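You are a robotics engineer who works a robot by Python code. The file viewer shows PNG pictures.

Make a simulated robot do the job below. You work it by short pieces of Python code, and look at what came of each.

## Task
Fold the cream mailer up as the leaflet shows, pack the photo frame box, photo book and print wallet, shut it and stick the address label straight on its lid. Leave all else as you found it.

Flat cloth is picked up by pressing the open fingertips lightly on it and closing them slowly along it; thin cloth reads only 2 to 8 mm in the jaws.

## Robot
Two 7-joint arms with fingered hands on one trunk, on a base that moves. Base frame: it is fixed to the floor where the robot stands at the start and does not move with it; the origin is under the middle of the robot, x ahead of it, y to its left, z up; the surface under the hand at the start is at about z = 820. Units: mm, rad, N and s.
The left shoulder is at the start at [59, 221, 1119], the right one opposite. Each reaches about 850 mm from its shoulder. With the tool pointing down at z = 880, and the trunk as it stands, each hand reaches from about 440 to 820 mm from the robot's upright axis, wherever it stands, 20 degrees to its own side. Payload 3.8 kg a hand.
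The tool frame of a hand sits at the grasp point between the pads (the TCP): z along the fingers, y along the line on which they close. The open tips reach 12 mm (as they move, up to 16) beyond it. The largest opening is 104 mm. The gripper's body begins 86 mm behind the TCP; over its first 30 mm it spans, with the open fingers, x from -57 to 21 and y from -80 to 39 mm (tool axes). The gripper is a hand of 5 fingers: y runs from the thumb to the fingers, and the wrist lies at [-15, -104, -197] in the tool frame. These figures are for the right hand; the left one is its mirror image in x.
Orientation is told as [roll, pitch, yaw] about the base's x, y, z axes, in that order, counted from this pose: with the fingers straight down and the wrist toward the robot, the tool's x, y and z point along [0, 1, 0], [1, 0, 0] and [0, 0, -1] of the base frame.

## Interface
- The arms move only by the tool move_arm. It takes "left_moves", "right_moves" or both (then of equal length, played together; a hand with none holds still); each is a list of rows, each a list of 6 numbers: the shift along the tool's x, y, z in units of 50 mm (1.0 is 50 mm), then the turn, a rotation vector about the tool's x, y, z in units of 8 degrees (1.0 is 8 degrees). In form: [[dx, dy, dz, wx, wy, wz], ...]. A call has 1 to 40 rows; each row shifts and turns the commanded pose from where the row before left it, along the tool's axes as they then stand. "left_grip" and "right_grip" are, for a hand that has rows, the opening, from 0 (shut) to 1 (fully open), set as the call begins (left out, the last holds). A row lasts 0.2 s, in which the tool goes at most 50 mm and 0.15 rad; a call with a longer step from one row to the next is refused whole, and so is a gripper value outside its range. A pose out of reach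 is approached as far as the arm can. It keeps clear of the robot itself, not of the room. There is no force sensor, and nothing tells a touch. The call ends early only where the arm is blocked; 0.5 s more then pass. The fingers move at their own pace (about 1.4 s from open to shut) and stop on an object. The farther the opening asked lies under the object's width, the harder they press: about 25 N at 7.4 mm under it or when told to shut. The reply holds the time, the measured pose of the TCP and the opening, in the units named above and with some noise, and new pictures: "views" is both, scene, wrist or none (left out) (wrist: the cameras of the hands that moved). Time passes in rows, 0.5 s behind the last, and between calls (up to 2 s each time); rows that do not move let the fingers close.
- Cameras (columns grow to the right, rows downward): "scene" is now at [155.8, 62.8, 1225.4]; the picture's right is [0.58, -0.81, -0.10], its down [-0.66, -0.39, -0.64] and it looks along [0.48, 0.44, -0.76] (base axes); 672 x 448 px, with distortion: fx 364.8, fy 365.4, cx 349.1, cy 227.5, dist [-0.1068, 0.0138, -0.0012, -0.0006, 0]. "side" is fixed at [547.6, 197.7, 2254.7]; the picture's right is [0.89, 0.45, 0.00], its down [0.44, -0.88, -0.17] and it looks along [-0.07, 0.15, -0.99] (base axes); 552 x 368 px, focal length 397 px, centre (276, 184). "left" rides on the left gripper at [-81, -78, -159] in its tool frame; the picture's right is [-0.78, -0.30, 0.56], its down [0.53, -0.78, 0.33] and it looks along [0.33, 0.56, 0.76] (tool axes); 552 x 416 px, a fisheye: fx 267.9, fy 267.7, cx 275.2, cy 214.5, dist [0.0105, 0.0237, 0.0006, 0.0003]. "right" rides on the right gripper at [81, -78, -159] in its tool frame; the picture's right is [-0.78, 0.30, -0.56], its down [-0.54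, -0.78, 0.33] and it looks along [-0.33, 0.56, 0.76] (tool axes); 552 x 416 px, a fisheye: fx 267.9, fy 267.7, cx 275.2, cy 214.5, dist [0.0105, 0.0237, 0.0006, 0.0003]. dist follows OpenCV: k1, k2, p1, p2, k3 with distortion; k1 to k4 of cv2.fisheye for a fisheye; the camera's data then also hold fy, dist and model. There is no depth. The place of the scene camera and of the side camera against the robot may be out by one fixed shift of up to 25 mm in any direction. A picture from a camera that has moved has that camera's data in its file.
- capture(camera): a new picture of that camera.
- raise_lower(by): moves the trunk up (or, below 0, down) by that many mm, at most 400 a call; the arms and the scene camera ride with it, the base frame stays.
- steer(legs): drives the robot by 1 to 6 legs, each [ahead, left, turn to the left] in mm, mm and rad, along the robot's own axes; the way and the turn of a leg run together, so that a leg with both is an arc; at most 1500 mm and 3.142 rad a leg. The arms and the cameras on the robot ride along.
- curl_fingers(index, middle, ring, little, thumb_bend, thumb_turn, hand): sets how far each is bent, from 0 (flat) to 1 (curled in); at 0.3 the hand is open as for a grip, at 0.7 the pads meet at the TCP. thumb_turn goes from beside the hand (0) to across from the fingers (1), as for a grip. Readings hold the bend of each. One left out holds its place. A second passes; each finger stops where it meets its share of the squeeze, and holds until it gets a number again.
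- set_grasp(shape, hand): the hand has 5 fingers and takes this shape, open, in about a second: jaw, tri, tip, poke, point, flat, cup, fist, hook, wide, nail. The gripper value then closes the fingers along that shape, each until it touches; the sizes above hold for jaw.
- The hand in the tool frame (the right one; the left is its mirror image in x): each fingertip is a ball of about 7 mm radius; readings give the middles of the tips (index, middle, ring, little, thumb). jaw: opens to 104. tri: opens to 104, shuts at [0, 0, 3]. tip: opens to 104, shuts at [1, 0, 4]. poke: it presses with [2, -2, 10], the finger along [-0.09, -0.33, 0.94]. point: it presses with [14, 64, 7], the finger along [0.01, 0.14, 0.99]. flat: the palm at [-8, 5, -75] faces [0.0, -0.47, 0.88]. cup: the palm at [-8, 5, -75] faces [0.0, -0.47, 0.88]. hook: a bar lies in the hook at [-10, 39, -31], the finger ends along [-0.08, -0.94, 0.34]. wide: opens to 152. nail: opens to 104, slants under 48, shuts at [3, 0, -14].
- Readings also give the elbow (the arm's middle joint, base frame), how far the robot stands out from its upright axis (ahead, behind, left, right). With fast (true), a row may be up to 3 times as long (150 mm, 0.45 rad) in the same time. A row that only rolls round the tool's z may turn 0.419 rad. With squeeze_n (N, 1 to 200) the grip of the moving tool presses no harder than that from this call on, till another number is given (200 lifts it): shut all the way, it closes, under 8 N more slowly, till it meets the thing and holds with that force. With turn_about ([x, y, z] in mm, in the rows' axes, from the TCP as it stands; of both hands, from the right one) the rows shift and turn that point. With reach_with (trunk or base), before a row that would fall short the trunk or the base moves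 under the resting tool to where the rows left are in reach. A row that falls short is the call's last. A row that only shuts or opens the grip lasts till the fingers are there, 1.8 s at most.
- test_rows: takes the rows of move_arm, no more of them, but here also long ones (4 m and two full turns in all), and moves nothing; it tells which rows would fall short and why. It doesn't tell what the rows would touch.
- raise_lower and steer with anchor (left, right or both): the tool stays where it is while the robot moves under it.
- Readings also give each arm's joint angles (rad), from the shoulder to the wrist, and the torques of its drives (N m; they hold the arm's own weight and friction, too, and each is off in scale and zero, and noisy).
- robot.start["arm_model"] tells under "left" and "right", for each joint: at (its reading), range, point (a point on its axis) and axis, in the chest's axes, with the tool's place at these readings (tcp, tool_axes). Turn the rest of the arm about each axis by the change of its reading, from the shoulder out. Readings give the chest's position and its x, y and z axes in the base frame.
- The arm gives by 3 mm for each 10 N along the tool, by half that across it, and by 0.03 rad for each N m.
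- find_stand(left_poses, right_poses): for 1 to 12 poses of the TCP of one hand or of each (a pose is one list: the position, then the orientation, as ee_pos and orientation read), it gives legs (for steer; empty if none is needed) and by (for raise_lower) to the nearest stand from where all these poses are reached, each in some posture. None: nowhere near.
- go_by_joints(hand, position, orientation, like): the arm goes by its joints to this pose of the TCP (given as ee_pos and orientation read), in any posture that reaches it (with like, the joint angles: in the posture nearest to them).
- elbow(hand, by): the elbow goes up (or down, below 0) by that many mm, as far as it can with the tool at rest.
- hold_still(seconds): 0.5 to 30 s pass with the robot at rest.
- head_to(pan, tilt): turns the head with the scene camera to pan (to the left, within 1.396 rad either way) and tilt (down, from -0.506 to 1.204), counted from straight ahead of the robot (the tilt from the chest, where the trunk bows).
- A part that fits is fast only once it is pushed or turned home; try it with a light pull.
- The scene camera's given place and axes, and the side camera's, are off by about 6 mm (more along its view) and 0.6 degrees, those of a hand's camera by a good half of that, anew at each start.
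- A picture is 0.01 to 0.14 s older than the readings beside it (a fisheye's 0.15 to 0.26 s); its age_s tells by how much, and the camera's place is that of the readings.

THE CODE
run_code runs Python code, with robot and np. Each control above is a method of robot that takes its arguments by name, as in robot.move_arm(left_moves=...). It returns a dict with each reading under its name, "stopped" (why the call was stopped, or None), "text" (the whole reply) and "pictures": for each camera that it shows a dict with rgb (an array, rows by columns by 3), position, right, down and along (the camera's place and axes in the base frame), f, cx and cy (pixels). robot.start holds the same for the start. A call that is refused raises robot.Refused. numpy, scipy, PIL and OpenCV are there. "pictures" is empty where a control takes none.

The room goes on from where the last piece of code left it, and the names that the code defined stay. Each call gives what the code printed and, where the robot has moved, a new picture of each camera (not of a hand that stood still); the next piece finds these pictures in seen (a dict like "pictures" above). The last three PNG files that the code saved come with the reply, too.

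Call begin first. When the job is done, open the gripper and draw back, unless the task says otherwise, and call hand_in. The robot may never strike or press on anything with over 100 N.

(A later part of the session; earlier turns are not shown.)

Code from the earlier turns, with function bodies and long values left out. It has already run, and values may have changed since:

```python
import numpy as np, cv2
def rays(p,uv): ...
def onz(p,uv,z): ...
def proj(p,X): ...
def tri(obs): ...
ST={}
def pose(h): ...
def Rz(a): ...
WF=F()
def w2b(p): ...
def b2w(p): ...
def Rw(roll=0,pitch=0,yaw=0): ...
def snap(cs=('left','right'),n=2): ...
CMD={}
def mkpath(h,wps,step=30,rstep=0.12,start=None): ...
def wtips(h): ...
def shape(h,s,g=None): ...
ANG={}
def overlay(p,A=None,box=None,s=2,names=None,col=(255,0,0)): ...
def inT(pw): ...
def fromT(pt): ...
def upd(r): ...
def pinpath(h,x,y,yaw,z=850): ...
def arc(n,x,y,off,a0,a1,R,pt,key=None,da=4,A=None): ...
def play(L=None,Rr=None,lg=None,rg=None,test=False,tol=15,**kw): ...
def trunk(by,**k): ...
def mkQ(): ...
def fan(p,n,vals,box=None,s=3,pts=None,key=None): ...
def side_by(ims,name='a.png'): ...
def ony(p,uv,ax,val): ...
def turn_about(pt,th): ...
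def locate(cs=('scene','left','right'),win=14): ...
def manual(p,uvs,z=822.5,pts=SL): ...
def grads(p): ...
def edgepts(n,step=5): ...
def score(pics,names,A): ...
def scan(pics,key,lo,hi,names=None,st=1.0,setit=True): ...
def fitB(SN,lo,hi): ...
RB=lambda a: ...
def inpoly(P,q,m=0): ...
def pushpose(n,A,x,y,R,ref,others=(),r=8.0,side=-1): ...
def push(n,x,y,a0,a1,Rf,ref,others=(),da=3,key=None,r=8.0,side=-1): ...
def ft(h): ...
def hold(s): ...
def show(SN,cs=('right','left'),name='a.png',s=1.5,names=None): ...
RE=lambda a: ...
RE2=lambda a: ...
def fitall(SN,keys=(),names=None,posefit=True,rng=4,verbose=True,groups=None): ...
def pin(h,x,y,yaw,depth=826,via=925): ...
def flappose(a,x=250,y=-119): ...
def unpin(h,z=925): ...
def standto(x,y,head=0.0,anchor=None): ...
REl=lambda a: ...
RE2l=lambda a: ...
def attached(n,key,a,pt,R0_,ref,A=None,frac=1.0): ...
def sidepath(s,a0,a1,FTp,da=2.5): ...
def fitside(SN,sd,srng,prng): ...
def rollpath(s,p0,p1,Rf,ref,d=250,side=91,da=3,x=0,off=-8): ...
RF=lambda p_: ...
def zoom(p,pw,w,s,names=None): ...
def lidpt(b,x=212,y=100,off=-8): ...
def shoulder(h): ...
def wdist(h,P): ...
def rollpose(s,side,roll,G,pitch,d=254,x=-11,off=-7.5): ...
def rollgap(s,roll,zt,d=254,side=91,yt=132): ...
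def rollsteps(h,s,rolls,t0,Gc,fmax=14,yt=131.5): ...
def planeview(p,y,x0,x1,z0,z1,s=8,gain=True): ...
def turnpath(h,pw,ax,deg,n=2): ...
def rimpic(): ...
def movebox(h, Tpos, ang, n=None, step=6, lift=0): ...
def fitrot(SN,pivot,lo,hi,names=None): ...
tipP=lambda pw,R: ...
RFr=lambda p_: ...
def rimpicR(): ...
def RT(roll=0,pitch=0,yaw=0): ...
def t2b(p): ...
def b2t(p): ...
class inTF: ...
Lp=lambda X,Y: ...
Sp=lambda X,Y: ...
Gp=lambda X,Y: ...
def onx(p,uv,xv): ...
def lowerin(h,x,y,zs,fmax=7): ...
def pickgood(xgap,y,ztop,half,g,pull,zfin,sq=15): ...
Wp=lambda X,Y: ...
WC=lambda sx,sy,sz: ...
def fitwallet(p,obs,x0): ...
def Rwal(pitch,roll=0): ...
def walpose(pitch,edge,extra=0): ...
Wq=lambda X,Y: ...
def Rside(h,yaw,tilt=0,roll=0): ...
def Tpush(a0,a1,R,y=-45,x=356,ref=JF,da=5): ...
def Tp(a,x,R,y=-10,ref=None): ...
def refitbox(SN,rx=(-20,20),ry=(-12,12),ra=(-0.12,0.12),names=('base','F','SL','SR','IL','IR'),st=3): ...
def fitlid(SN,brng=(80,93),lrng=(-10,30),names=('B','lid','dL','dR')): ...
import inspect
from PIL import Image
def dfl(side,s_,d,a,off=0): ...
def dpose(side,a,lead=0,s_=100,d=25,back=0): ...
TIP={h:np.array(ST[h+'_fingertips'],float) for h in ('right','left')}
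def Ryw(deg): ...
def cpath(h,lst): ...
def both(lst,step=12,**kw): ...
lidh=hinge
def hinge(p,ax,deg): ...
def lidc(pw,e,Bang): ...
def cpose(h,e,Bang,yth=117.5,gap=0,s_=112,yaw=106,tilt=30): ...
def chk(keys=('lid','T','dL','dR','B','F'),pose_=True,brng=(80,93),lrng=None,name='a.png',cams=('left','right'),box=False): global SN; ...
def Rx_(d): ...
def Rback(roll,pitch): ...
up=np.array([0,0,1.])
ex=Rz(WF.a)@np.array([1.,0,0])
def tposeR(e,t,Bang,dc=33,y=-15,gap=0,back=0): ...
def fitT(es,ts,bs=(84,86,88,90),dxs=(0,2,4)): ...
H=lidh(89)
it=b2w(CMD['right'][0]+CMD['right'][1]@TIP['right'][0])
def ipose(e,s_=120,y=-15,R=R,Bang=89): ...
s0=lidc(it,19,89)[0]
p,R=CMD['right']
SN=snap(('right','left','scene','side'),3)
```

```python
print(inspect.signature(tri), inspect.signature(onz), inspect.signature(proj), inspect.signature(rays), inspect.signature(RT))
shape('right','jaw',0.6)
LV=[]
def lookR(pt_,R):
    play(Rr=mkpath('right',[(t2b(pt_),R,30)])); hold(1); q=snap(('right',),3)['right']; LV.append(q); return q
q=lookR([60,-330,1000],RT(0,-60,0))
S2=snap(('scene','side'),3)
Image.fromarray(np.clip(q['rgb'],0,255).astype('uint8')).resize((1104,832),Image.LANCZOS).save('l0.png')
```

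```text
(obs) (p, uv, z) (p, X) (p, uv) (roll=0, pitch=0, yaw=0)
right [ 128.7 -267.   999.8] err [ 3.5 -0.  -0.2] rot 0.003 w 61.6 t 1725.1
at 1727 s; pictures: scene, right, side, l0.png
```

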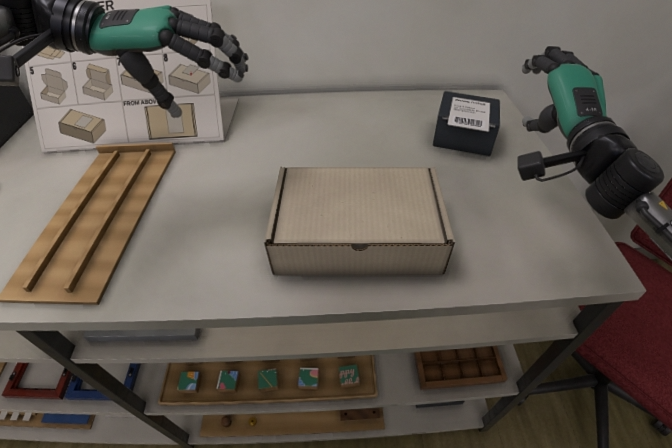

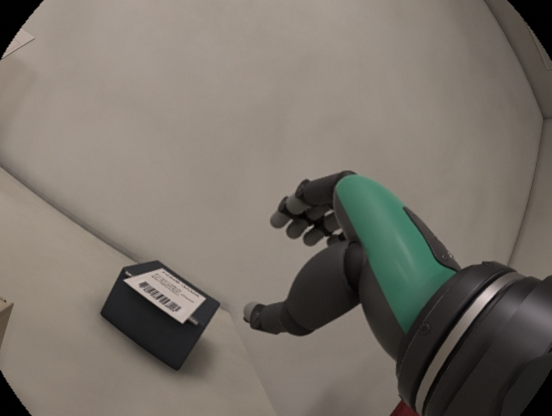

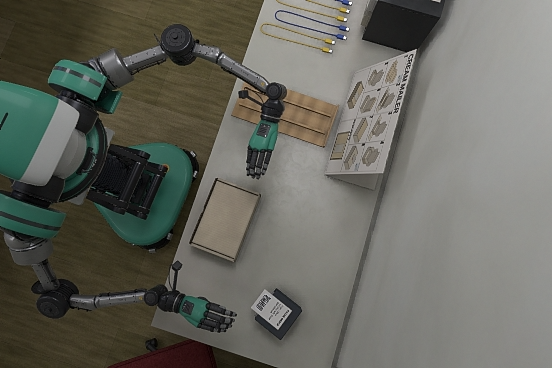

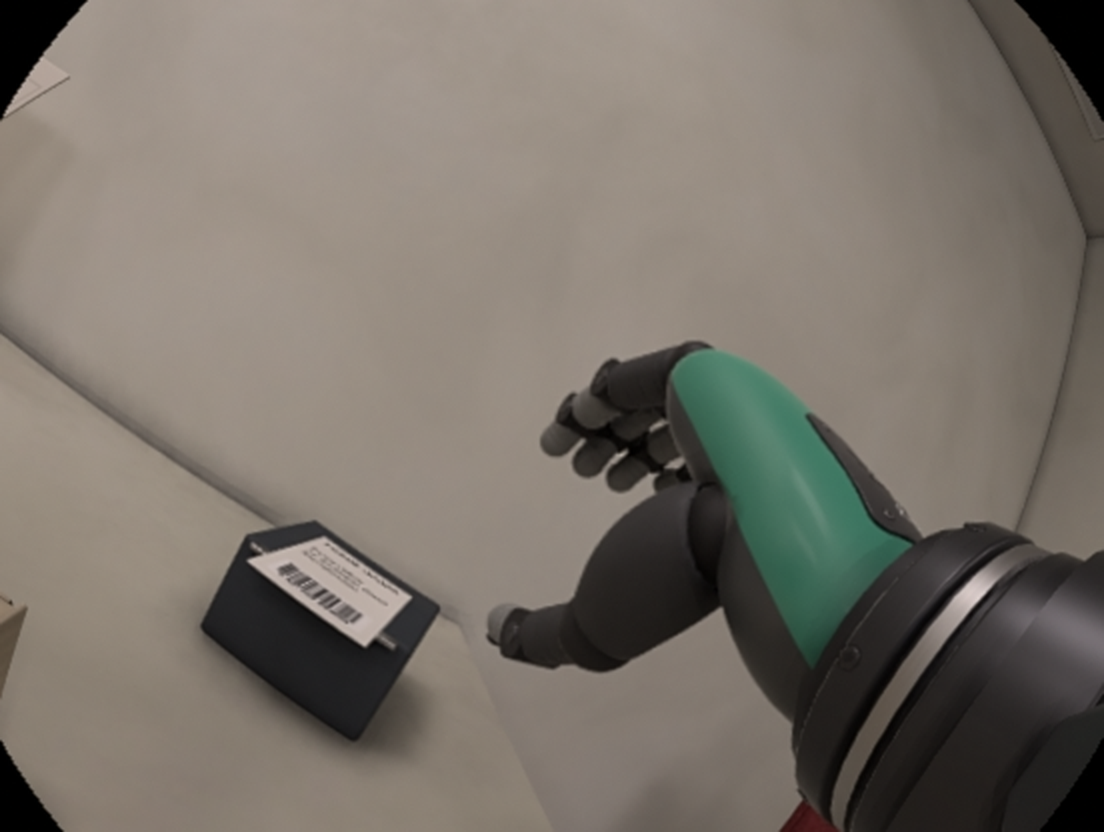

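```python
def sv(q,name,s=2,box=None):
    im=Image.fromarray(np.clip(q['rgb'],0,255).astype('uint8'))
    if box: im=im.crop(box)
    im.resize((im.width*s,im.height*s),Image.LANCZOS).save(name)
q=lookR([200,-370,990],RT(0,-25,0)); sv(q,'l1.png')
q=lookR([130,-370,930],RT(0,-50,0)); sv(q,'l2.png')
```

```text
right [ 269.2 -298.9  991.3] err [2.  0.6 1.3] rot 0.003 w 61.6 t 1731.1
right [ 198.4 -302.2  930.2] err [1.1 1.  0.2] rot 0.003 w 61.6 t 1734.2
at 1736 s; pictures: scene, right, side, l1.png, l2.png
```

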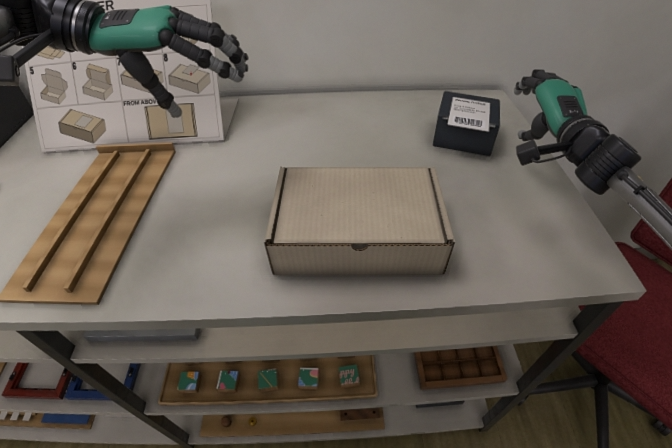

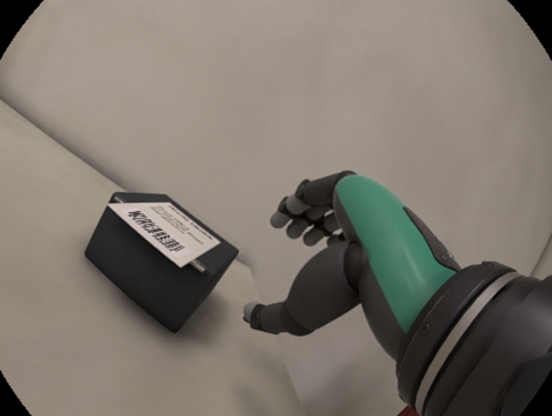

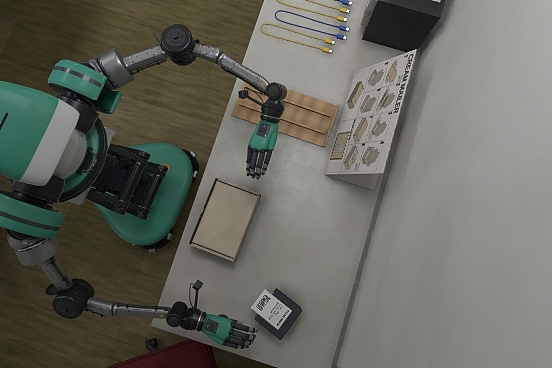

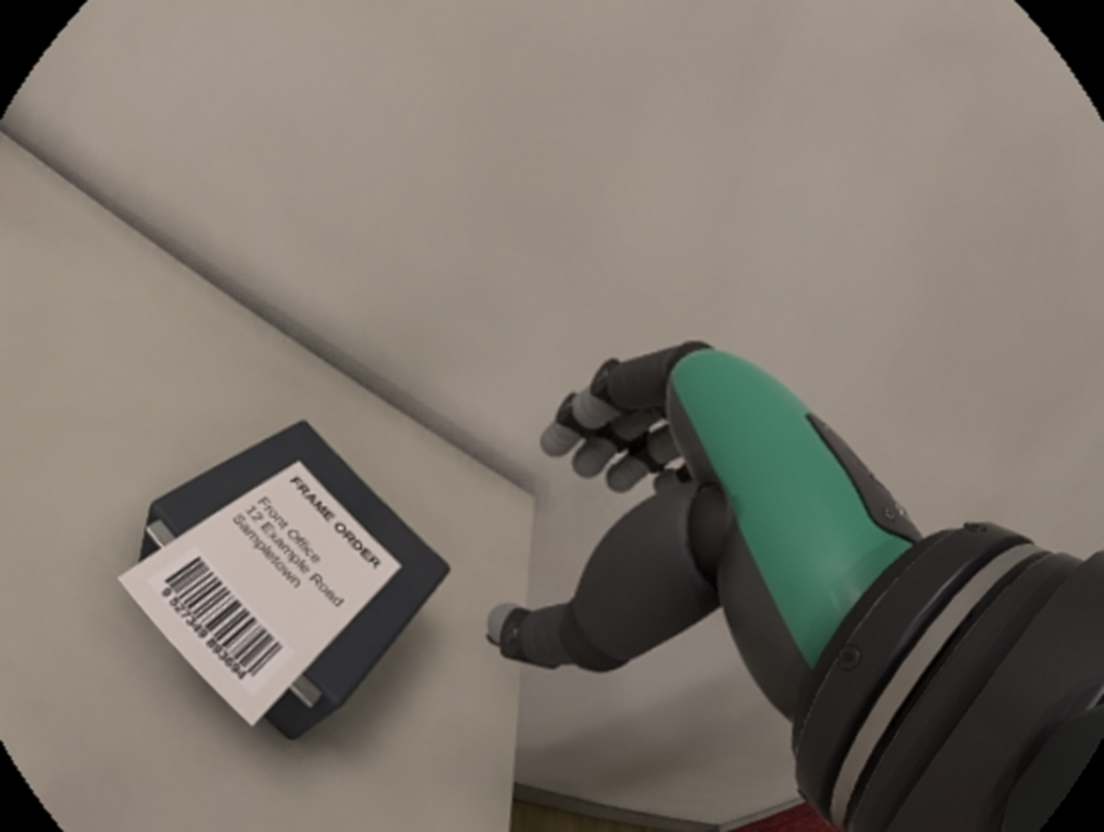

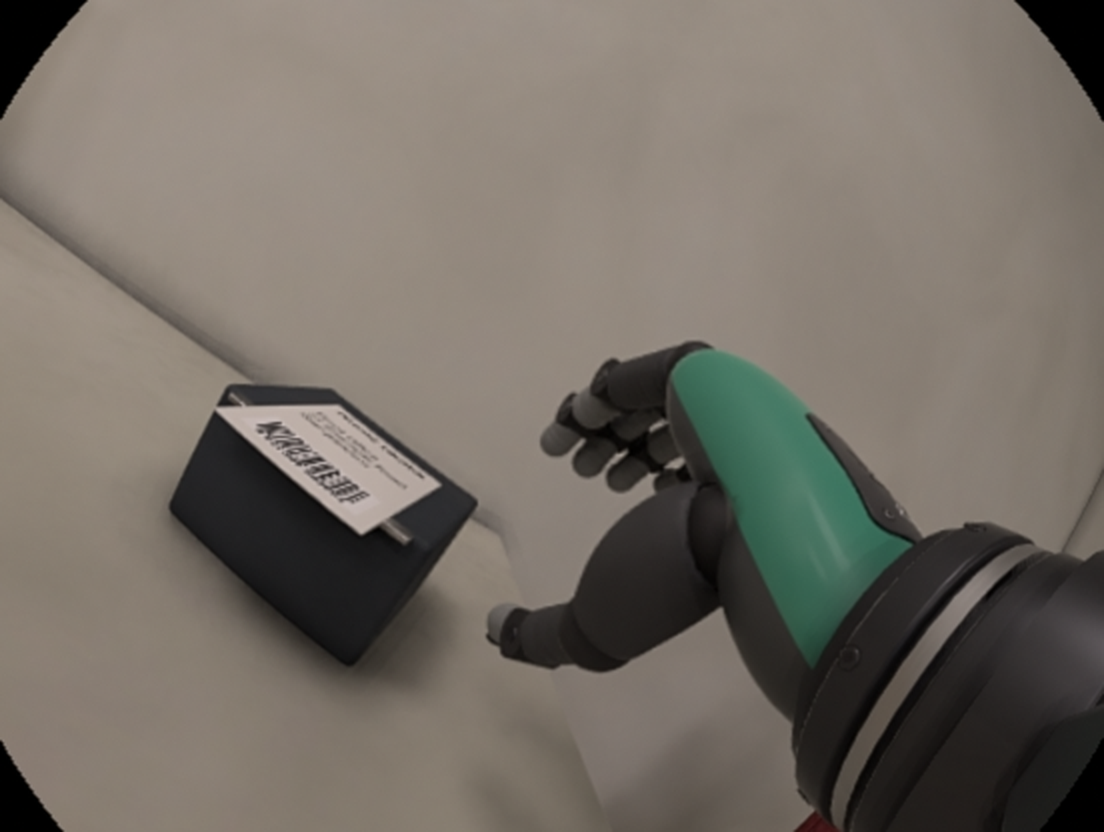

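```python
def T3(obs):
    r=tri([(LV[i],(np.array(uv,float)+0.5)/2-0.5) for i,uv in obs])
    return r
pts={'NL':[(0,(249,560)),(1,(118,579)),(2,(215,407))],'NR':[(0,(366,647)),(1,(253,725)),(2,(361,535))],'FR':[(0,(411,597)),(1,(402,567)),(2,(441,485))],'FL':[(0,(324,536)),(1,(299,461)),(2,(336,405))],
'dFL':[(0,(246,535)),(1,(152,503)),(2,(227,386))],'dBL':[(0,(316,520)),(1,(304,420)),(2,(330,389))],'dBR':[(0,(440,608)),(1,(450,570)),(2,(477,503))],'bFR':[(0,(356,741)),(1,(293,740)),(2,(351,666))],'barL':[(0,(252,546)),(1,(149,528)),(2,(231,395))],'barR':[(0,(395,647)),(1,(316,700)),(2,(409,541))]}
LP={}
for k,o in pts.items():
    r=T3(o); X=r[0] if isinstance(r,tuple) else r; LP[k]=np.array(X); print(k,b2t(X),r[1] if isinstance(r,tuple) else '')
for a,b in (('NL','NR'),('FL','FR'),('NL','FL'),('NR','FR'),('barL','barR')):
    d=b2t(LP[b])-b2t(LP[a]); print(a,b,np.linalg.norm(d).round(1),np.degrees(np.arctan2(d[1],d[0])).round(1))
```

```text
NL [ 151.3 -241.   895.3] [1.3, 0.7, 1.8]
NR [ 126.3 -312.5  893.8] [1.1, 0.6, 1.7]
FR [ 233.8 -352.1  893.6] [0.5, 1.3, 1.6]
FL [ 261.  -279.7  893.6] [0.8, 1.1, 1.9]
dFL [ 192.8 -232.2  890.5] [0.9, 1.0, 1.8]
dBL [ 291.2 -270.2  892.3] [1.3, 0.4, 1.6]
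dBR [ 250.6 -380.8  890.6] [0.8, 0.9, 1.5]
bFR [ 150.7 -344.1  819.8] [0.9, 0.6, 1.5]
barL [ 180.4 -238.5  891.9] [1.5, 0.8, 2.0]
barR [ 148.6 -333.4  891.1] [0.8, 0.7, 1.3]
NL NR 75.8 -109.3
FL FR 77.4 -110.5
NL FL 116.3 -19.4
NR FR 114.6 -20.2
barL barR 100.1 -108.5
at 1736 s; pictures: none, as the robot has not moved
```

```python
import cv2
def rect(q,o,ax1,ax2,r1,r2,sc=4,grid=10):
    a=np.arange(r1[0],r1[1],1/sc); b=np.arange(r2[1],r2[0],-1/sc); A_,B_=np.meshgrid(a,b)
    X=o+A_[...,None]*np.array(ax1)+B_[...,None]*np.array(ax2); uv=np.array(proj(q,X.reshape(-1,3))).reshape(A_.shape+(2,)).astype('float32')
    im=cv2.remap(np.clip(q['rgb'],0,255).astype('uint8'),uv[...,0],uv[...,1],cv2.INTER_CUBIC)
    if grid:
        ov=im.copy()
        for v in np.arange(np.ceil(r1[0]/grid)*grid,r1[1],grid):
            x=int((v-r1[0])*sc); cv2.line(ov,(x,0),(x,im.shape[0]),(255,0,0) if v==0 else (0,200,255),1); cv2.putText(im,'%d'%v,(x+2,12),0,0.35,(255,255,0),1)
        for v in np.arange(np.ceil(r2[0]/grid)*grid,r2[1],grid):
            y=int((r2[1]-v)*sc); cv2.line(ov,(0,y),(im.shape[1],y),(255,0,0) if v==0 else (0,200,255),1); cv2.putText(im,'%d'%v,(2,y-2),0,0.35,(255,255,0),1)
        im=cv2.addWeighted(im,0.7,ov,0.3,0)
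    return Image.fromarray(im)
play(Rr=mkpath('right',[(t2b([60,-330,1030]),RT(0,-50,10),30),(t2b([-150,-10,1090]),RT(0,-85,85),30)]),rg=0.0)
hold(2)
q=snap(('scene','left'),3)
p,R=pose('right')
print(ST['right_fingertips'])
rect(q['scene'],p,R[:,2],R[:,1],(-140,30),(-110,70),5).save('h0.png')
```

```text
right [ -99.4   40.5 1089. ] err [ 2.  -0.9 -1. ] rot 0.003 w 0.1 t 1742.0
[[7.0, 3.6, 3.9], [-11.5, 0.8, 1.7], [-27.0, 3.7, 1.1], [-42.8, 5.2, -11.5], [-1.1, 0.0, 0.2]]
at 1745 s; pictures: scene, right, side, h0.png
```

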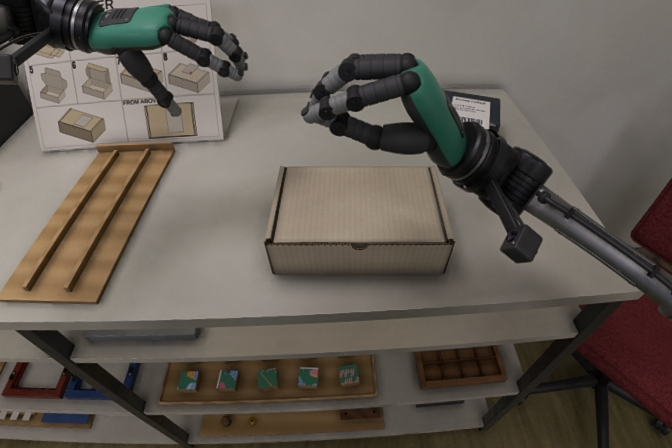

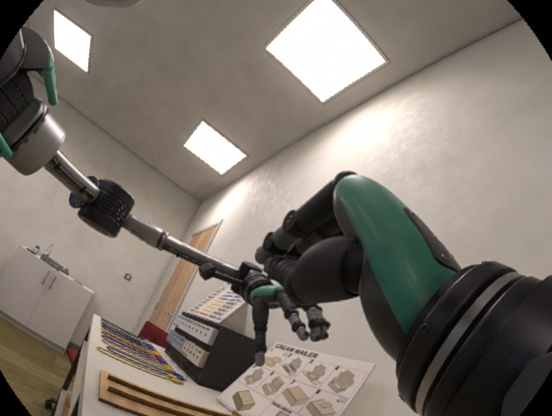

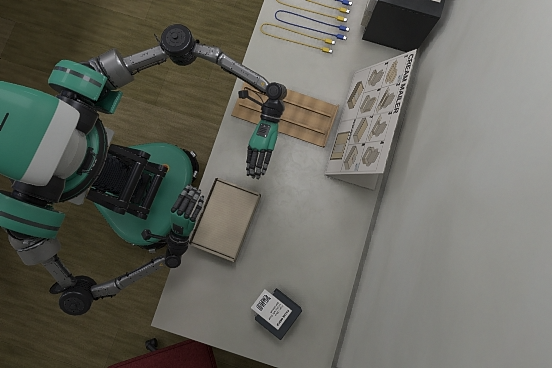

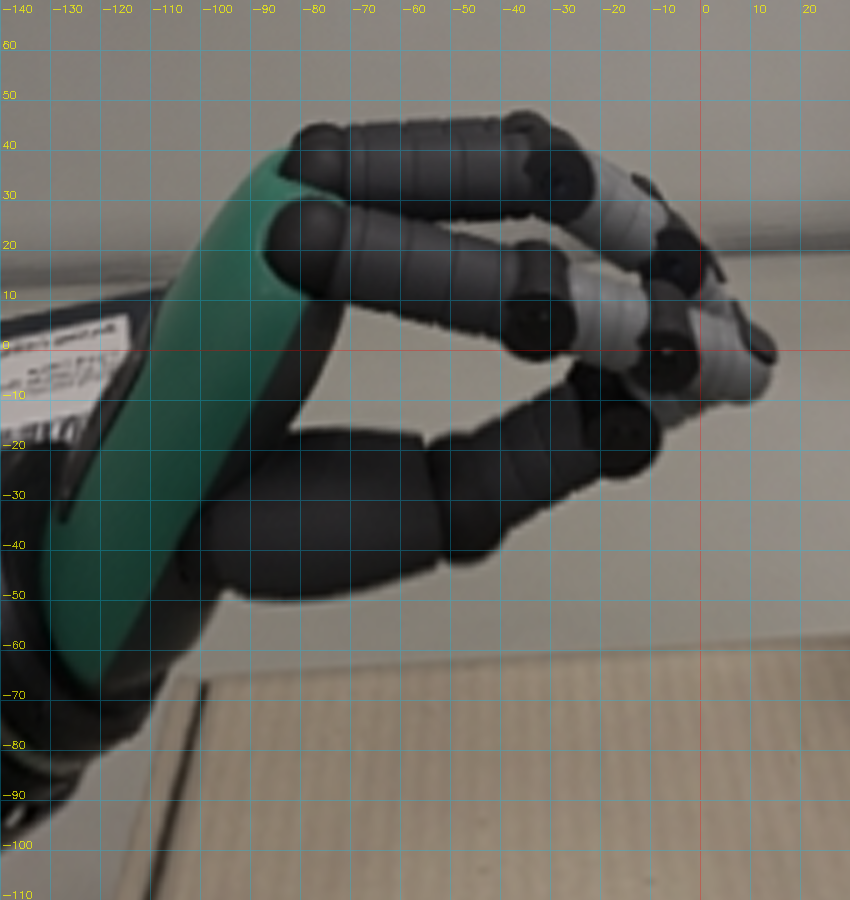

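```python
Rp=Rside('right',87.5,50)
JT=np.array([0,-60,2.]); JI2=np.array([6,59,3.])
def pp(y,z=862): return (w2b([-60,y,z])-Rp@JT,Rp)
print(b2w(pp(-131.5)[0]+Rp@JI2), b2w(pp(-131.5)[0]+Rp@np.array([-15,-104,-197])))
play(Rr=mkpath('right',[(w2b([-20,-150,1010]),Rside('right',87.5,35),30),pp(-155,930)+(25,),pp(-145)+(15,)]),rg=1.0)
play(Rr=mkpath('right',[pp(-131)+(4,),pp(-131.5+90)+(6,),pp(-60)+(8,),pp(-75,960)+(25,)]))
WF.o=WF.o+Rz(WF.a)@np.array([0,90,0.])
SN=snap(('right','left','scene','side'),3)
refitbox(SN,(-9,9),(-9,9),(-0.08,0.08),names=('F','SL','SR','lid'))
fitall(SN,['lid','B','F'],names=['F','lid','SL','SR'],posefit=True,rng=2)
```

```text
[  59.1 -131.5  865.1] [-110.  -268.9 1004.8]
right hand would fall short: row 14, 16, 18 (row 14: joint 3, 7 at its end (1 is at the shoulder); short by 13.0 mm and 0.105 rad; another posture of the arm reaches the last pose; with reach_with the robot looks for a place from which the rows are in reach)
right fingertips at the last pose, as now bent (base frame): [[363.0, 71.0, 866.0], [361.0, 55.0, 855.0], [365.0, 43.0, 846.0], [368.0, 23.0, 846.0], [360.0, 62.0, 863.0]]
Traceback (most recent call last):
  File "code209", line 5, in <module>
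    play(Rr=mkpath('right',[(w2b([-20,-150,1010]),Rside('right',87.5,35),30),pp(-155,930)+(25,),pp(-145)+(15,)]),rg=1.0)
    ~~~~^^^^^^^^^^^^^^^^^^^^^^^^^^^^^^^^^^^^^^^^^^^^^^^^^^^^^^^^^^^^^^^^^^^^^^^^^^^^^^^^^^^^^^^^^^^^^^^^^^^^^^^^^^^^^^^^
RuntimeError: not in reach; nothing moved
at 1747 s; pictures: scene, side
```

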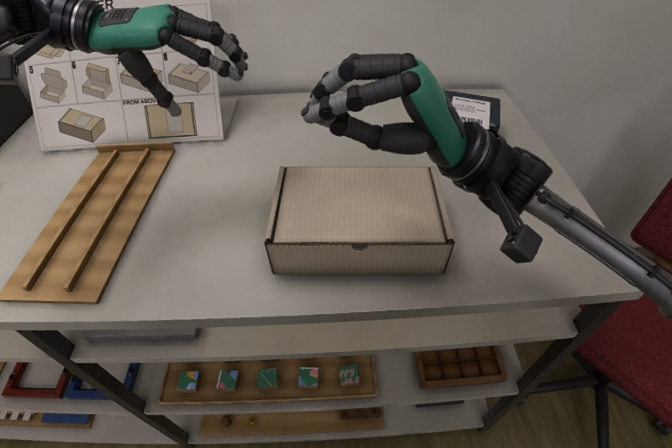

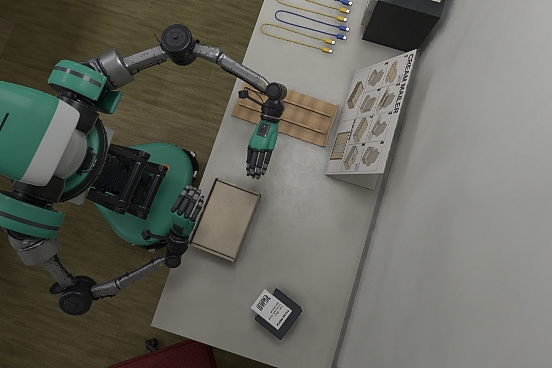

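```python
print(ST['right_joint angles'], b2w(ST['right_elbow']))
for tl in (50,65,35):
  Rp=Rside('right',87.5,tl)
  for nm,pre in (('a',[(t2b([40,-300,1030]),RT(0,-50,10),30),(w2b([0,-200,1000]),Rw(0,-10,10),30)]),('b',[(w2b([0,-200,1020]),Rw(0,-40,40),30)])):
    P=mkpath('right',pre+[pp(-155,930)+(25,),pp(-145)+(15,),pp(-41)+(30,)])
    import io,contextlib
    with contextlib.redirect_stdout(io.StringIO()) as f_:
        try: ok=play(Rr=P,test=True)
        except Exception as ex_: ok=str(ex_)[:60]
    print(tl,nm,len(P),ok,f_.getvalue()[:130])
```

```text
[0.88, 0.717, -0.888, 1.812, 0.054, 0.768, 1.201] [-333.6 -384.7  964.5]
50 a 34 True 
50 b 28 False right hand would fall short: row 19, 25, 26, 27, 28 (row 19: joint 2, 5, 7 at its end (1 is at the shoulder); short by 10.0 mm and
65 a 32 True 
65 b 28 False right hand would fall short: row 18, 19, 26, 27, 28 (row 18: joint 5, 7 at its end (1 is at the shoulder); short by 10.0 mm and 0.
35 a 36 True 
35 b 29 True
at 1749 s; pictures: scene, side
```

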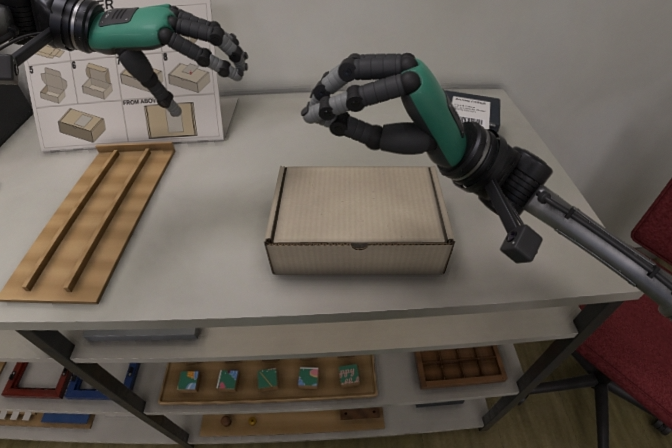

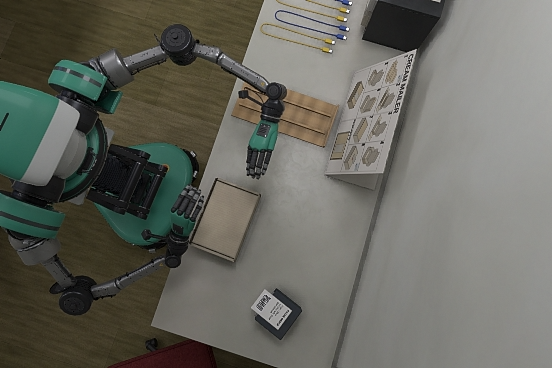

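```python
Rp=Rside('right',87.5,50)
play(Rr=mkpath('right',[(t2b([40,-300,1030]),RT(0,-50,10),30),(w2b([0,-200,1000]),Rw(0,-10,10),30),pp(-155,930)+(25,),pp(-145)+(15,)]),rg=1.0)
print(wtips('right'))
play(Rr=mkpath('right',[pp(-131)+(4,),pp(-131.5+90)+(6,),pp(-60)+(8,),pp(-75,960)+(25,)]))
WF.o=WF.o+Rz(WF.a)@np.array([0,90,0.])
SN=snap(('right','left','scene','side'),3)
refitbox(SN,(-9,9),(-9,9),(-0.08,0.08),names=('F','SL','SR','lid'))
fitall(SN,['lid','B','F'],names=['F','lid','SL','SR'],posefit=True,rng=2)
```

```text
right [   2.7 -149.3  864.1] err [ 2.8 -0.4  0.6] rot 0.006 w 96.4 t 1757.3
[[  60.4 -145.4  865.6]
 [  62.1 -157.4  854.5]
 [  61.1 -173.   846.2]
 [  58.9 -197.   850.9]
 [ -57.3 -145.2  862.6]]
right [  1.2 -80.2 962.6] err [ 1.4 -1.3  1.1] rot 0.002 w 97.7 t 1763.0
box [2.697, -9.0, -3.0, 0.02]
fit 2.70->2.78 d [0.2 1.5] -0.009 {'F': 85.4} T [-55.   32.1] -0.042
fit 2.78->2.78 d [0. 0.] -0.001 {'lid': 92.8, 'B': 89.0, 'F': 85.4} T [-55.   32.1] -0.043
at 1764 s; pictures: scene, right, side
```

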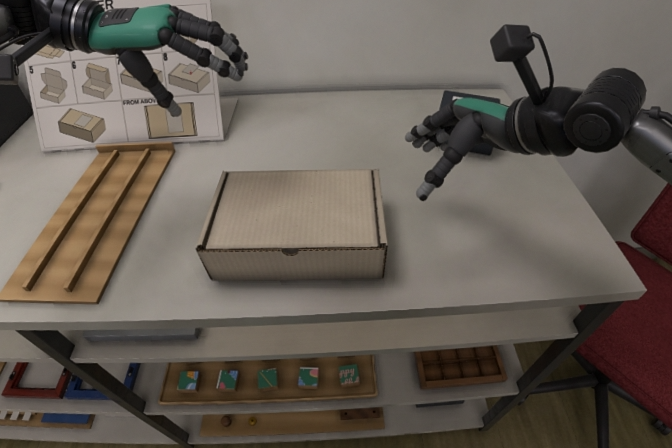

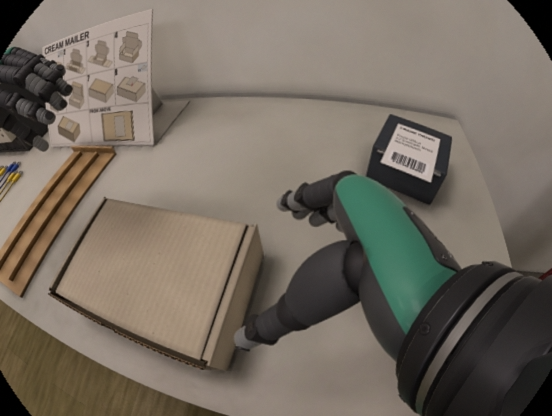

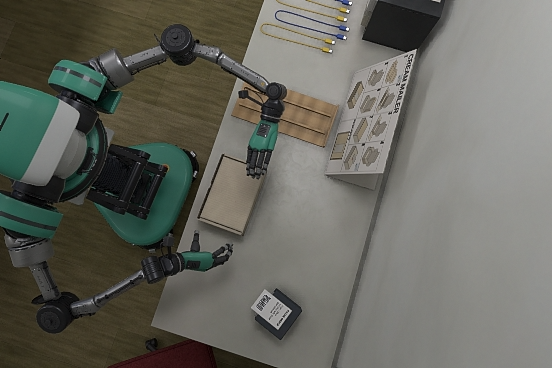

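```python
LN=(b2t(LP['NL'])+b2t(LP['NR']))/2; LA=-19.8
lu=np.array([np.cos(np.radians(LA)),np.sin(np.radians(LA)),0]); lv=np.array([-lu[1],lu[0],0])
RL=RT(0,-62,LA)
def lp(dx,dz=1.6,dy=0): return (t2b(np.array([LN[0],LN[1],894.2])+dx*lu+dy*lv+[0,0,dz]),RL)
p,R=lp(10); print('wrist',b2t(p+R@np.array([-15,-104,-197])),'cam',b2t(p+R@np.array([81,-78,-159])))
p,R=lp(-30); print('wrist',b2t(p+R@np.array([-15,-104,-197])),'cam',b2t(p+R@np.array([81,-78,-159])))
P=mkpath('right',[(t2b([-20,-200,1010]),RT(0,-10,10),30),(t2b([80,-260,1000]),RT(0,-50,-15),30),lp(-30,60)+(25,),lp(-30)+(12,)])
print(play(Rr=P+mkpath('right',[lp(10)],start=P[-1]),test=True))
play(Rr=P[:-3],rg=0.25)
hold(1); SN=snap(('right','left','scene','side'),3)
print(b2t(ST['right_elbow']), ST['right_joint angles'])
```

```text
wrist [ -66.5 -218.8  896.5] cam [   9.1 -143.9  901.6]
wrist [-104.1 -205.2  896.5] cam [ -28.5 -130.4  901.6]
True
right [ 181.4 -289.4  932.5] err [3.1 1.8 1.7] rot 0.005 w 26.0 t 1770.2
[-369.3 -395.5  977.2] [1.042, 0.607, -1.159, 1.471, -0.766, -1.07, 1.747]
at 1772 s; pictures: scene, right, side
```

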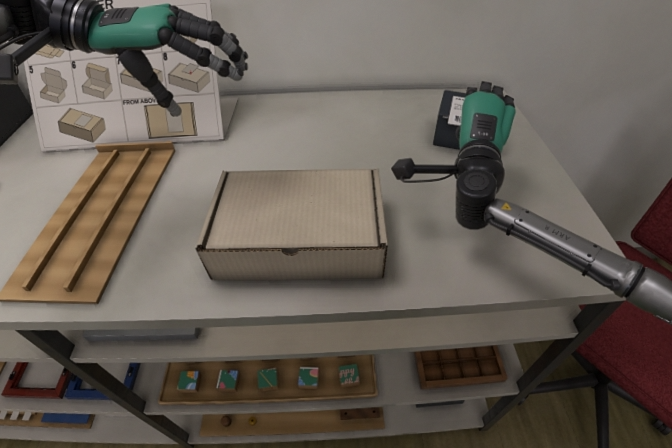

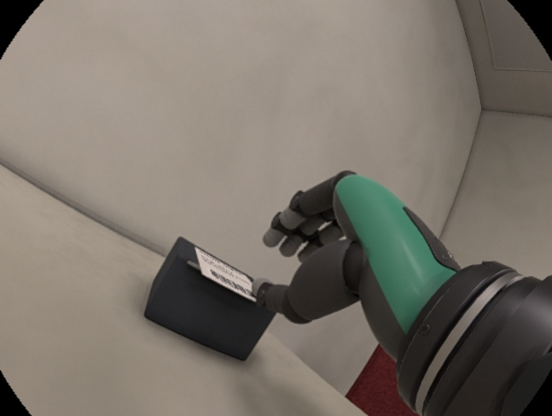

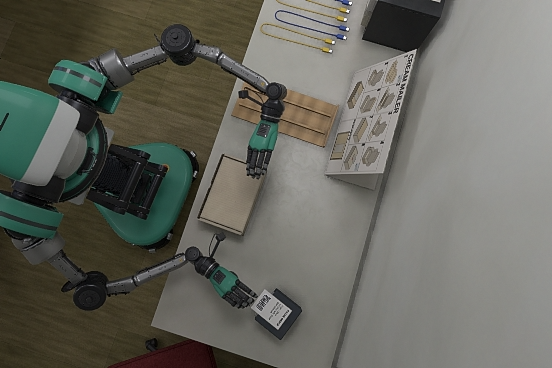

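```python
play(Rr=mkpath('right',[lp(-22)+(10,)]))
def campose(h,R,cam_t):
    off=np.array([-81 if h=='left' else 81,-78,-159.]); return (t2b(cam_t)-R@off,R)
with inTF(): Rl=Rside('left',-60,15)
pl=campose('left',Rl,[70,60,1010])
print(b2t(pl[0]))
play(L=mkpath('left',[pl+(25,)]),lg=0.0)
hold(1); SN=snap(('right','left','scene','side'),3)
for c in ('left','right'):
    print(c,[np.round(proj(SN[c],LP[k][None])[0],0).tolist() for k in('NL','NR','FR','FL')])
def mark(q,Xs,box,s=5):
    im=Image.fromarray(np.clip(q['rgb'],0,255).astype('uint8')).crop(box); im=im.resize((im.width*s,im.height*s),Image.LANCZOS)
    from PIL import ImageDraw
    d=ImageDraw.Draw(im)
    for uv in proj(q,np.array(Xs)):
        x,y=(uv[0]+.5-box[0])*s,(uv[1]+.5-box[1])*s; d.ellipse([x-2,y-2,x+2,y+2],outline=(255,0,0))
    return im
def around(q,X,w=80): 
    u=proj(q,np.array([X]))[0]; return (int(u[0]-w),int(u[1]-w),int(u[0]+w),int(u[1]+w))
Xs=[LP[k] for k in('NL','NR','FR','FL')]
side_by([mark(SN[c],Xs,around(SN[c],t2b(LN))) for c in('left','right')],'m0.png')
```

```text
right [ 187.2 -292.9  896.8] err [1.3 0.7 1. ] rot 0.004 w 26.0 t 1775.3
[203.9 -15.9 890.6]
left [262.7 -34.5 900. ] err [2.  2.3 9.4] rot 0.017 w 28.6 t 1779.6
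left [[429.0, 391.0], [455.0, 417.0], [448.0, 350.0], [423.0, 321.0]]
right [[224.0, 238.0], [295.0, 281.0], [259.0, 254.0], [207.0, 223.0]]
at 1782 s; pictures: scene, right, left, side, m0.png
```

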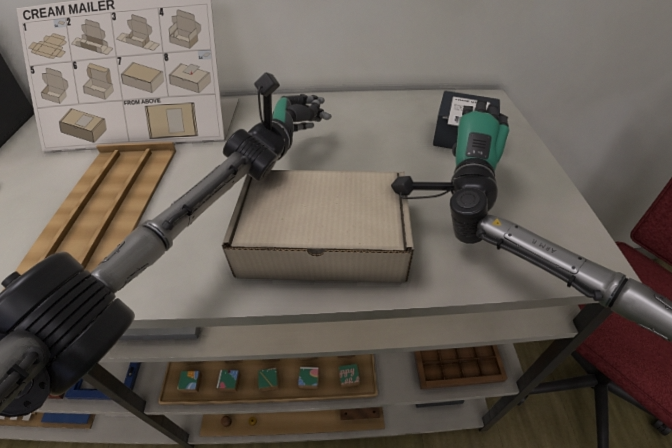

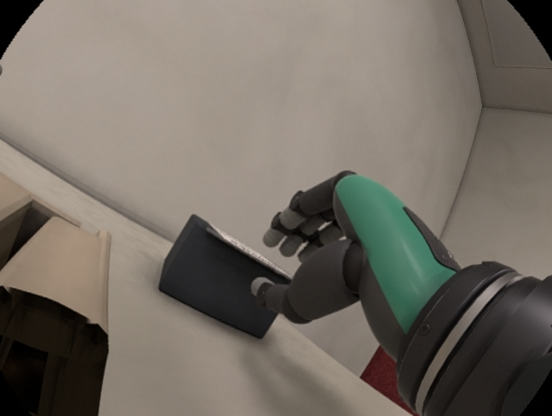

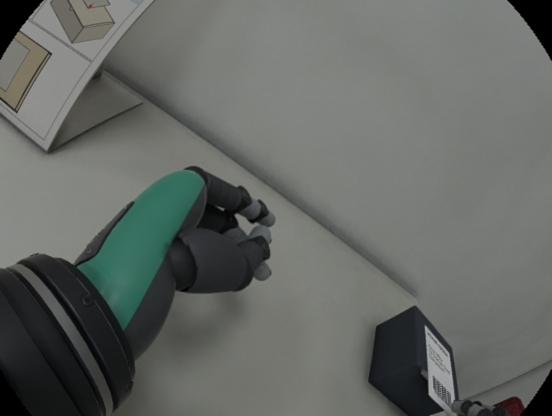

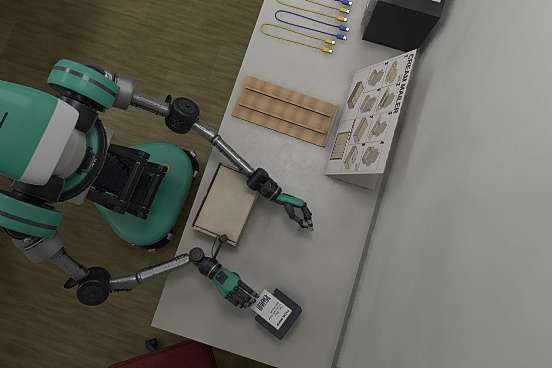

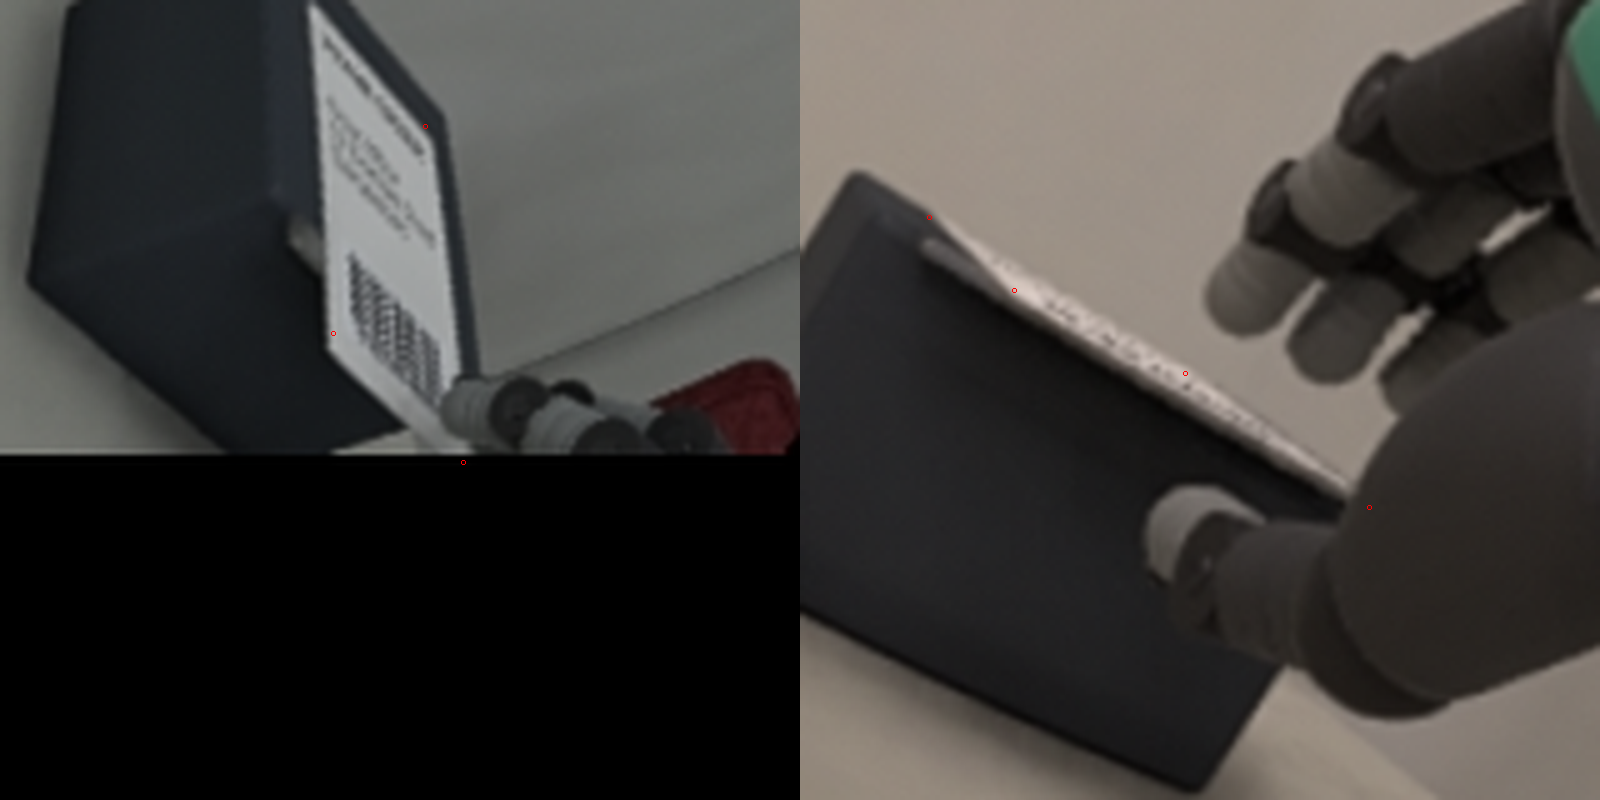

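View /workdir/runs/start0/m0.png

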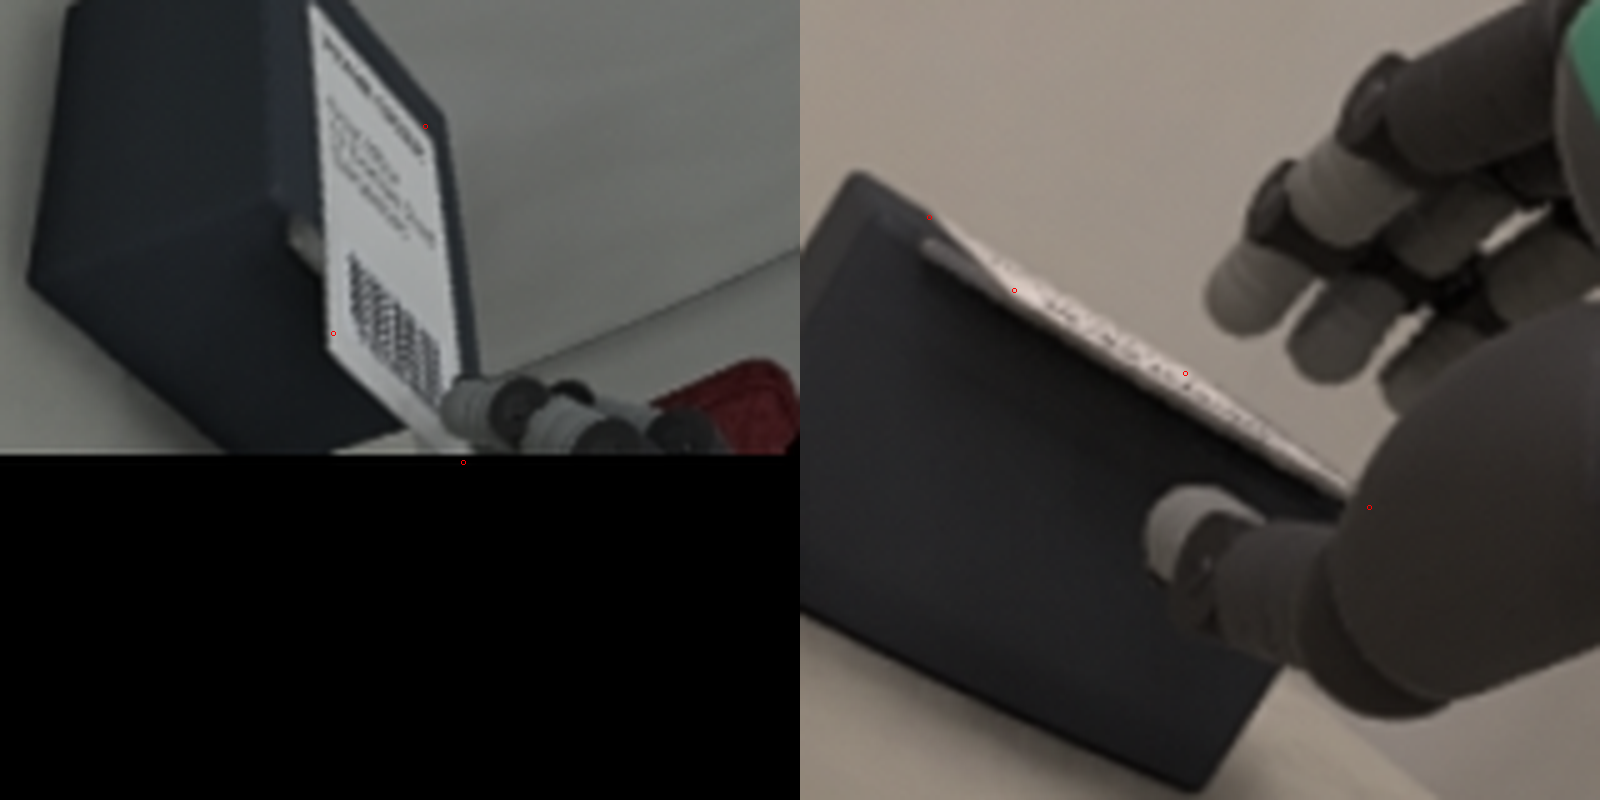

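```python
p,R=CMD['left']
play(L=mkpath('left',[(p+20*up,R,5),(p+120*up,R,20)]),tol=30)
hold(1); SN=snap(('right','left','scene','side'),3)
print(pose('right')[0]-CMD['right'][0])
S3={k:SN[k] for k in('scene','side','left')}
WF.o=WF.o+Rz(WF.a)@np.array([0,-33,0.])
refitbox(S3,(-12,12),(-12,12),(-0.1,0.1),names=('F','SL','SR','lid'))
fitall(S3,['lid','B','F'],names=['F','lid','SL','SR'],posefit=True,rng=2)
sv(SN['scene'],'m1.png',4,(190,140,450,300))
```

```text
left [ 261.9  -36.4 1010.5] err [ 1.2  0.4 -0.1] rot 0.005 w 0.0 t 1785.8
[2.6 0.2 1.7]
box [1.209, -3.0, 0.0, -0.05]
fit 1.21->1.26 d [ 0.8 -1. ] 0.000 {'F': 84.4} T [-58.8  -1.8] -0.093
fit 1.26->1.26 d [0. 0.] 0.000 {'lid': 92.8, 'B': 89.0, 'F': 84.4} T [-58.8  -1.8] -0.093
at 1787 s; pictures: scene, left, side, m1.png
```

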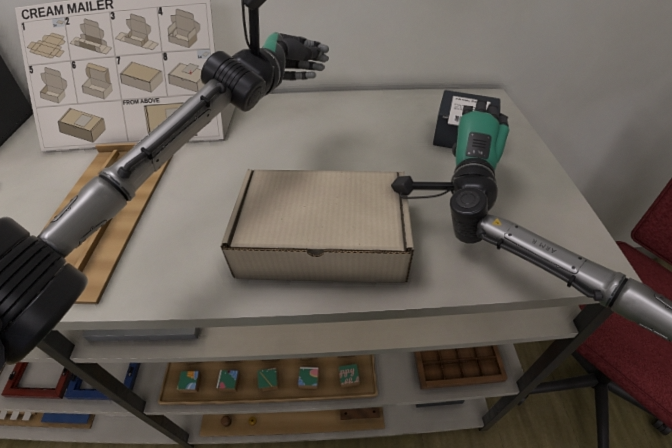

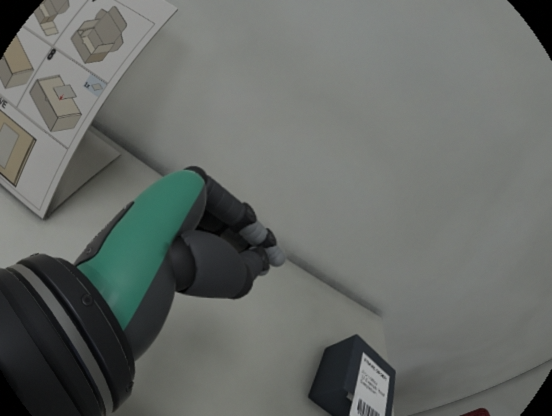

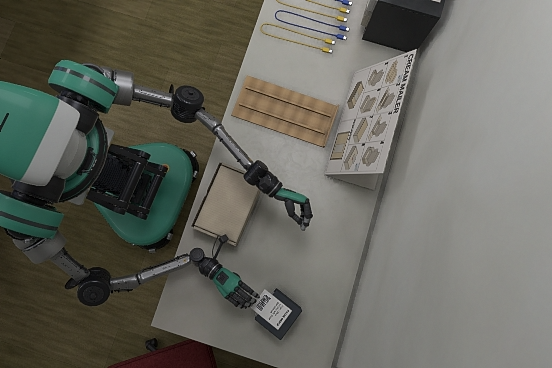

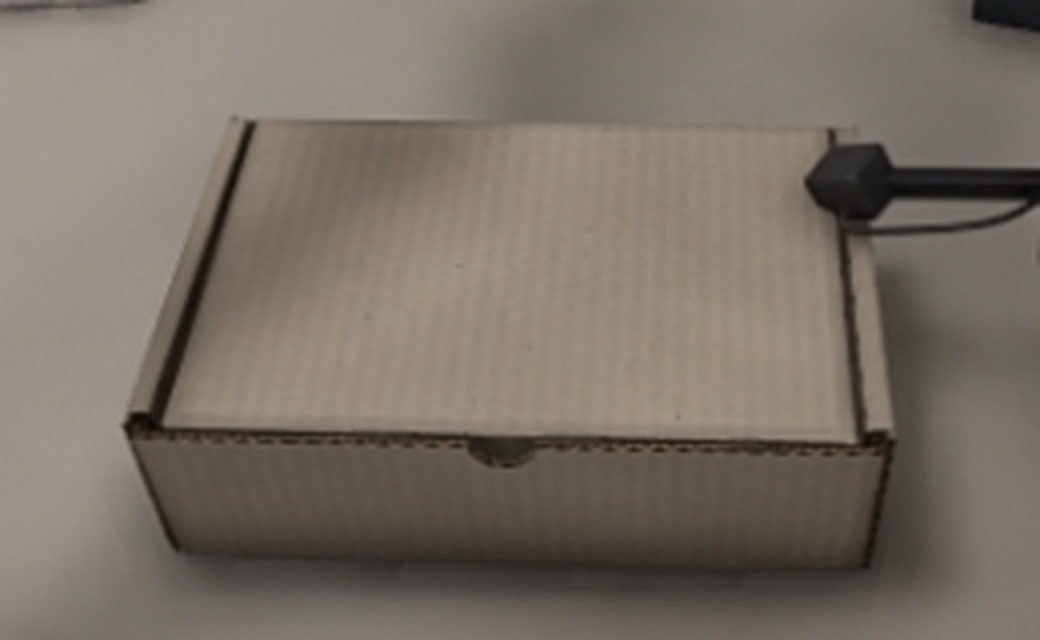

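```python
def clearance(h,P):
    sg=1 if h=='right' else -1; out=(1e9,None)
    bodies={'wrist':([-15*sg,-104,-197],55),'cuff':([-15*sg,-75,-150],40),'palm':([-15*sg,-20,-100],42),'cam':([81*sg,-78,-159],18)}
    for p,R in P:
        for k,(c,r) in bodies.items():
            X=b2w(p+R@np.array(c,float)); d=np.linalg.norm(np.maximum(np.abs(X-[0,0,858])-[84,125,38],0))-r
            if d<out[0]: out=(round(float(d),1),k+' box')
            Xt=b2t(p+R@np.array(c,float)); d=np.linalg.norm([max(-188-Xt[0],0),max(Xt[2]-820,0)])-r
            if d<out[0]: out=(round(float(d),1),k+' table')
    return out
RL=RT(0,-62,LA+8)
P=mkpath('right',[lp(-22)+(3,)],rstep=0.04); print(clearance('right',P[-1:]))
play(Rr=P)
with inTF(): Rl=Rside('left',-88,25)
P=mkpath('left',[(t2b([190,-90,985]),Rl,25)]); print(clearance('left',P))
play(L=P)
play(Rr=mkpath('right',[lp(-5,0.8)+(5,),lp(9,0.8)+(3,)]))
hold(1); SN=snap(('right','left','scene','side'),3)
for i,t_ in enumerate(wtips('right')):
    d=b2t(w2b(t_))-[LN[0],LN[1],894]; print(i,(d@lu).round(1),(d@lv).round(1),d[2].round(1))
side_by([mark(SN[c],Xs,around(SN[c],t2b(LN))) for c in('left','right')],'m2.png')
```

```text
(7.1, 'cam box')
right [ 203.1 -248.8  897.1] err [2.1 1.  1.3] rot 0.004 w 26.0 t 1788.6
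(97.0, 'wrist box')
left hand would fall short: row 5 (row 5: the arm is stretched; short by 7.0 mm and 0.052 rad; the last pose is in reach with the trunk moved by -150.0 mm; with reach_with the robot looks for a place from which the rows are in reach)
left fingertips at the last pose, as now bent (base frame): [[589.0, 213.0, 988.0], [588.0, 219.0, 973.0], [587.0, 228.0, 960.0], [586.0, 246.0, 952.0], [594.0, 222.0, 985.0]]
Traceback (most recent call last):
  File "code215", line 16, in <module>
    play(L=P)
    ~~~~^^^^^
RuntimeError: not in reach; nothing moved
at 1789 s; pictures: scene, right, side
```

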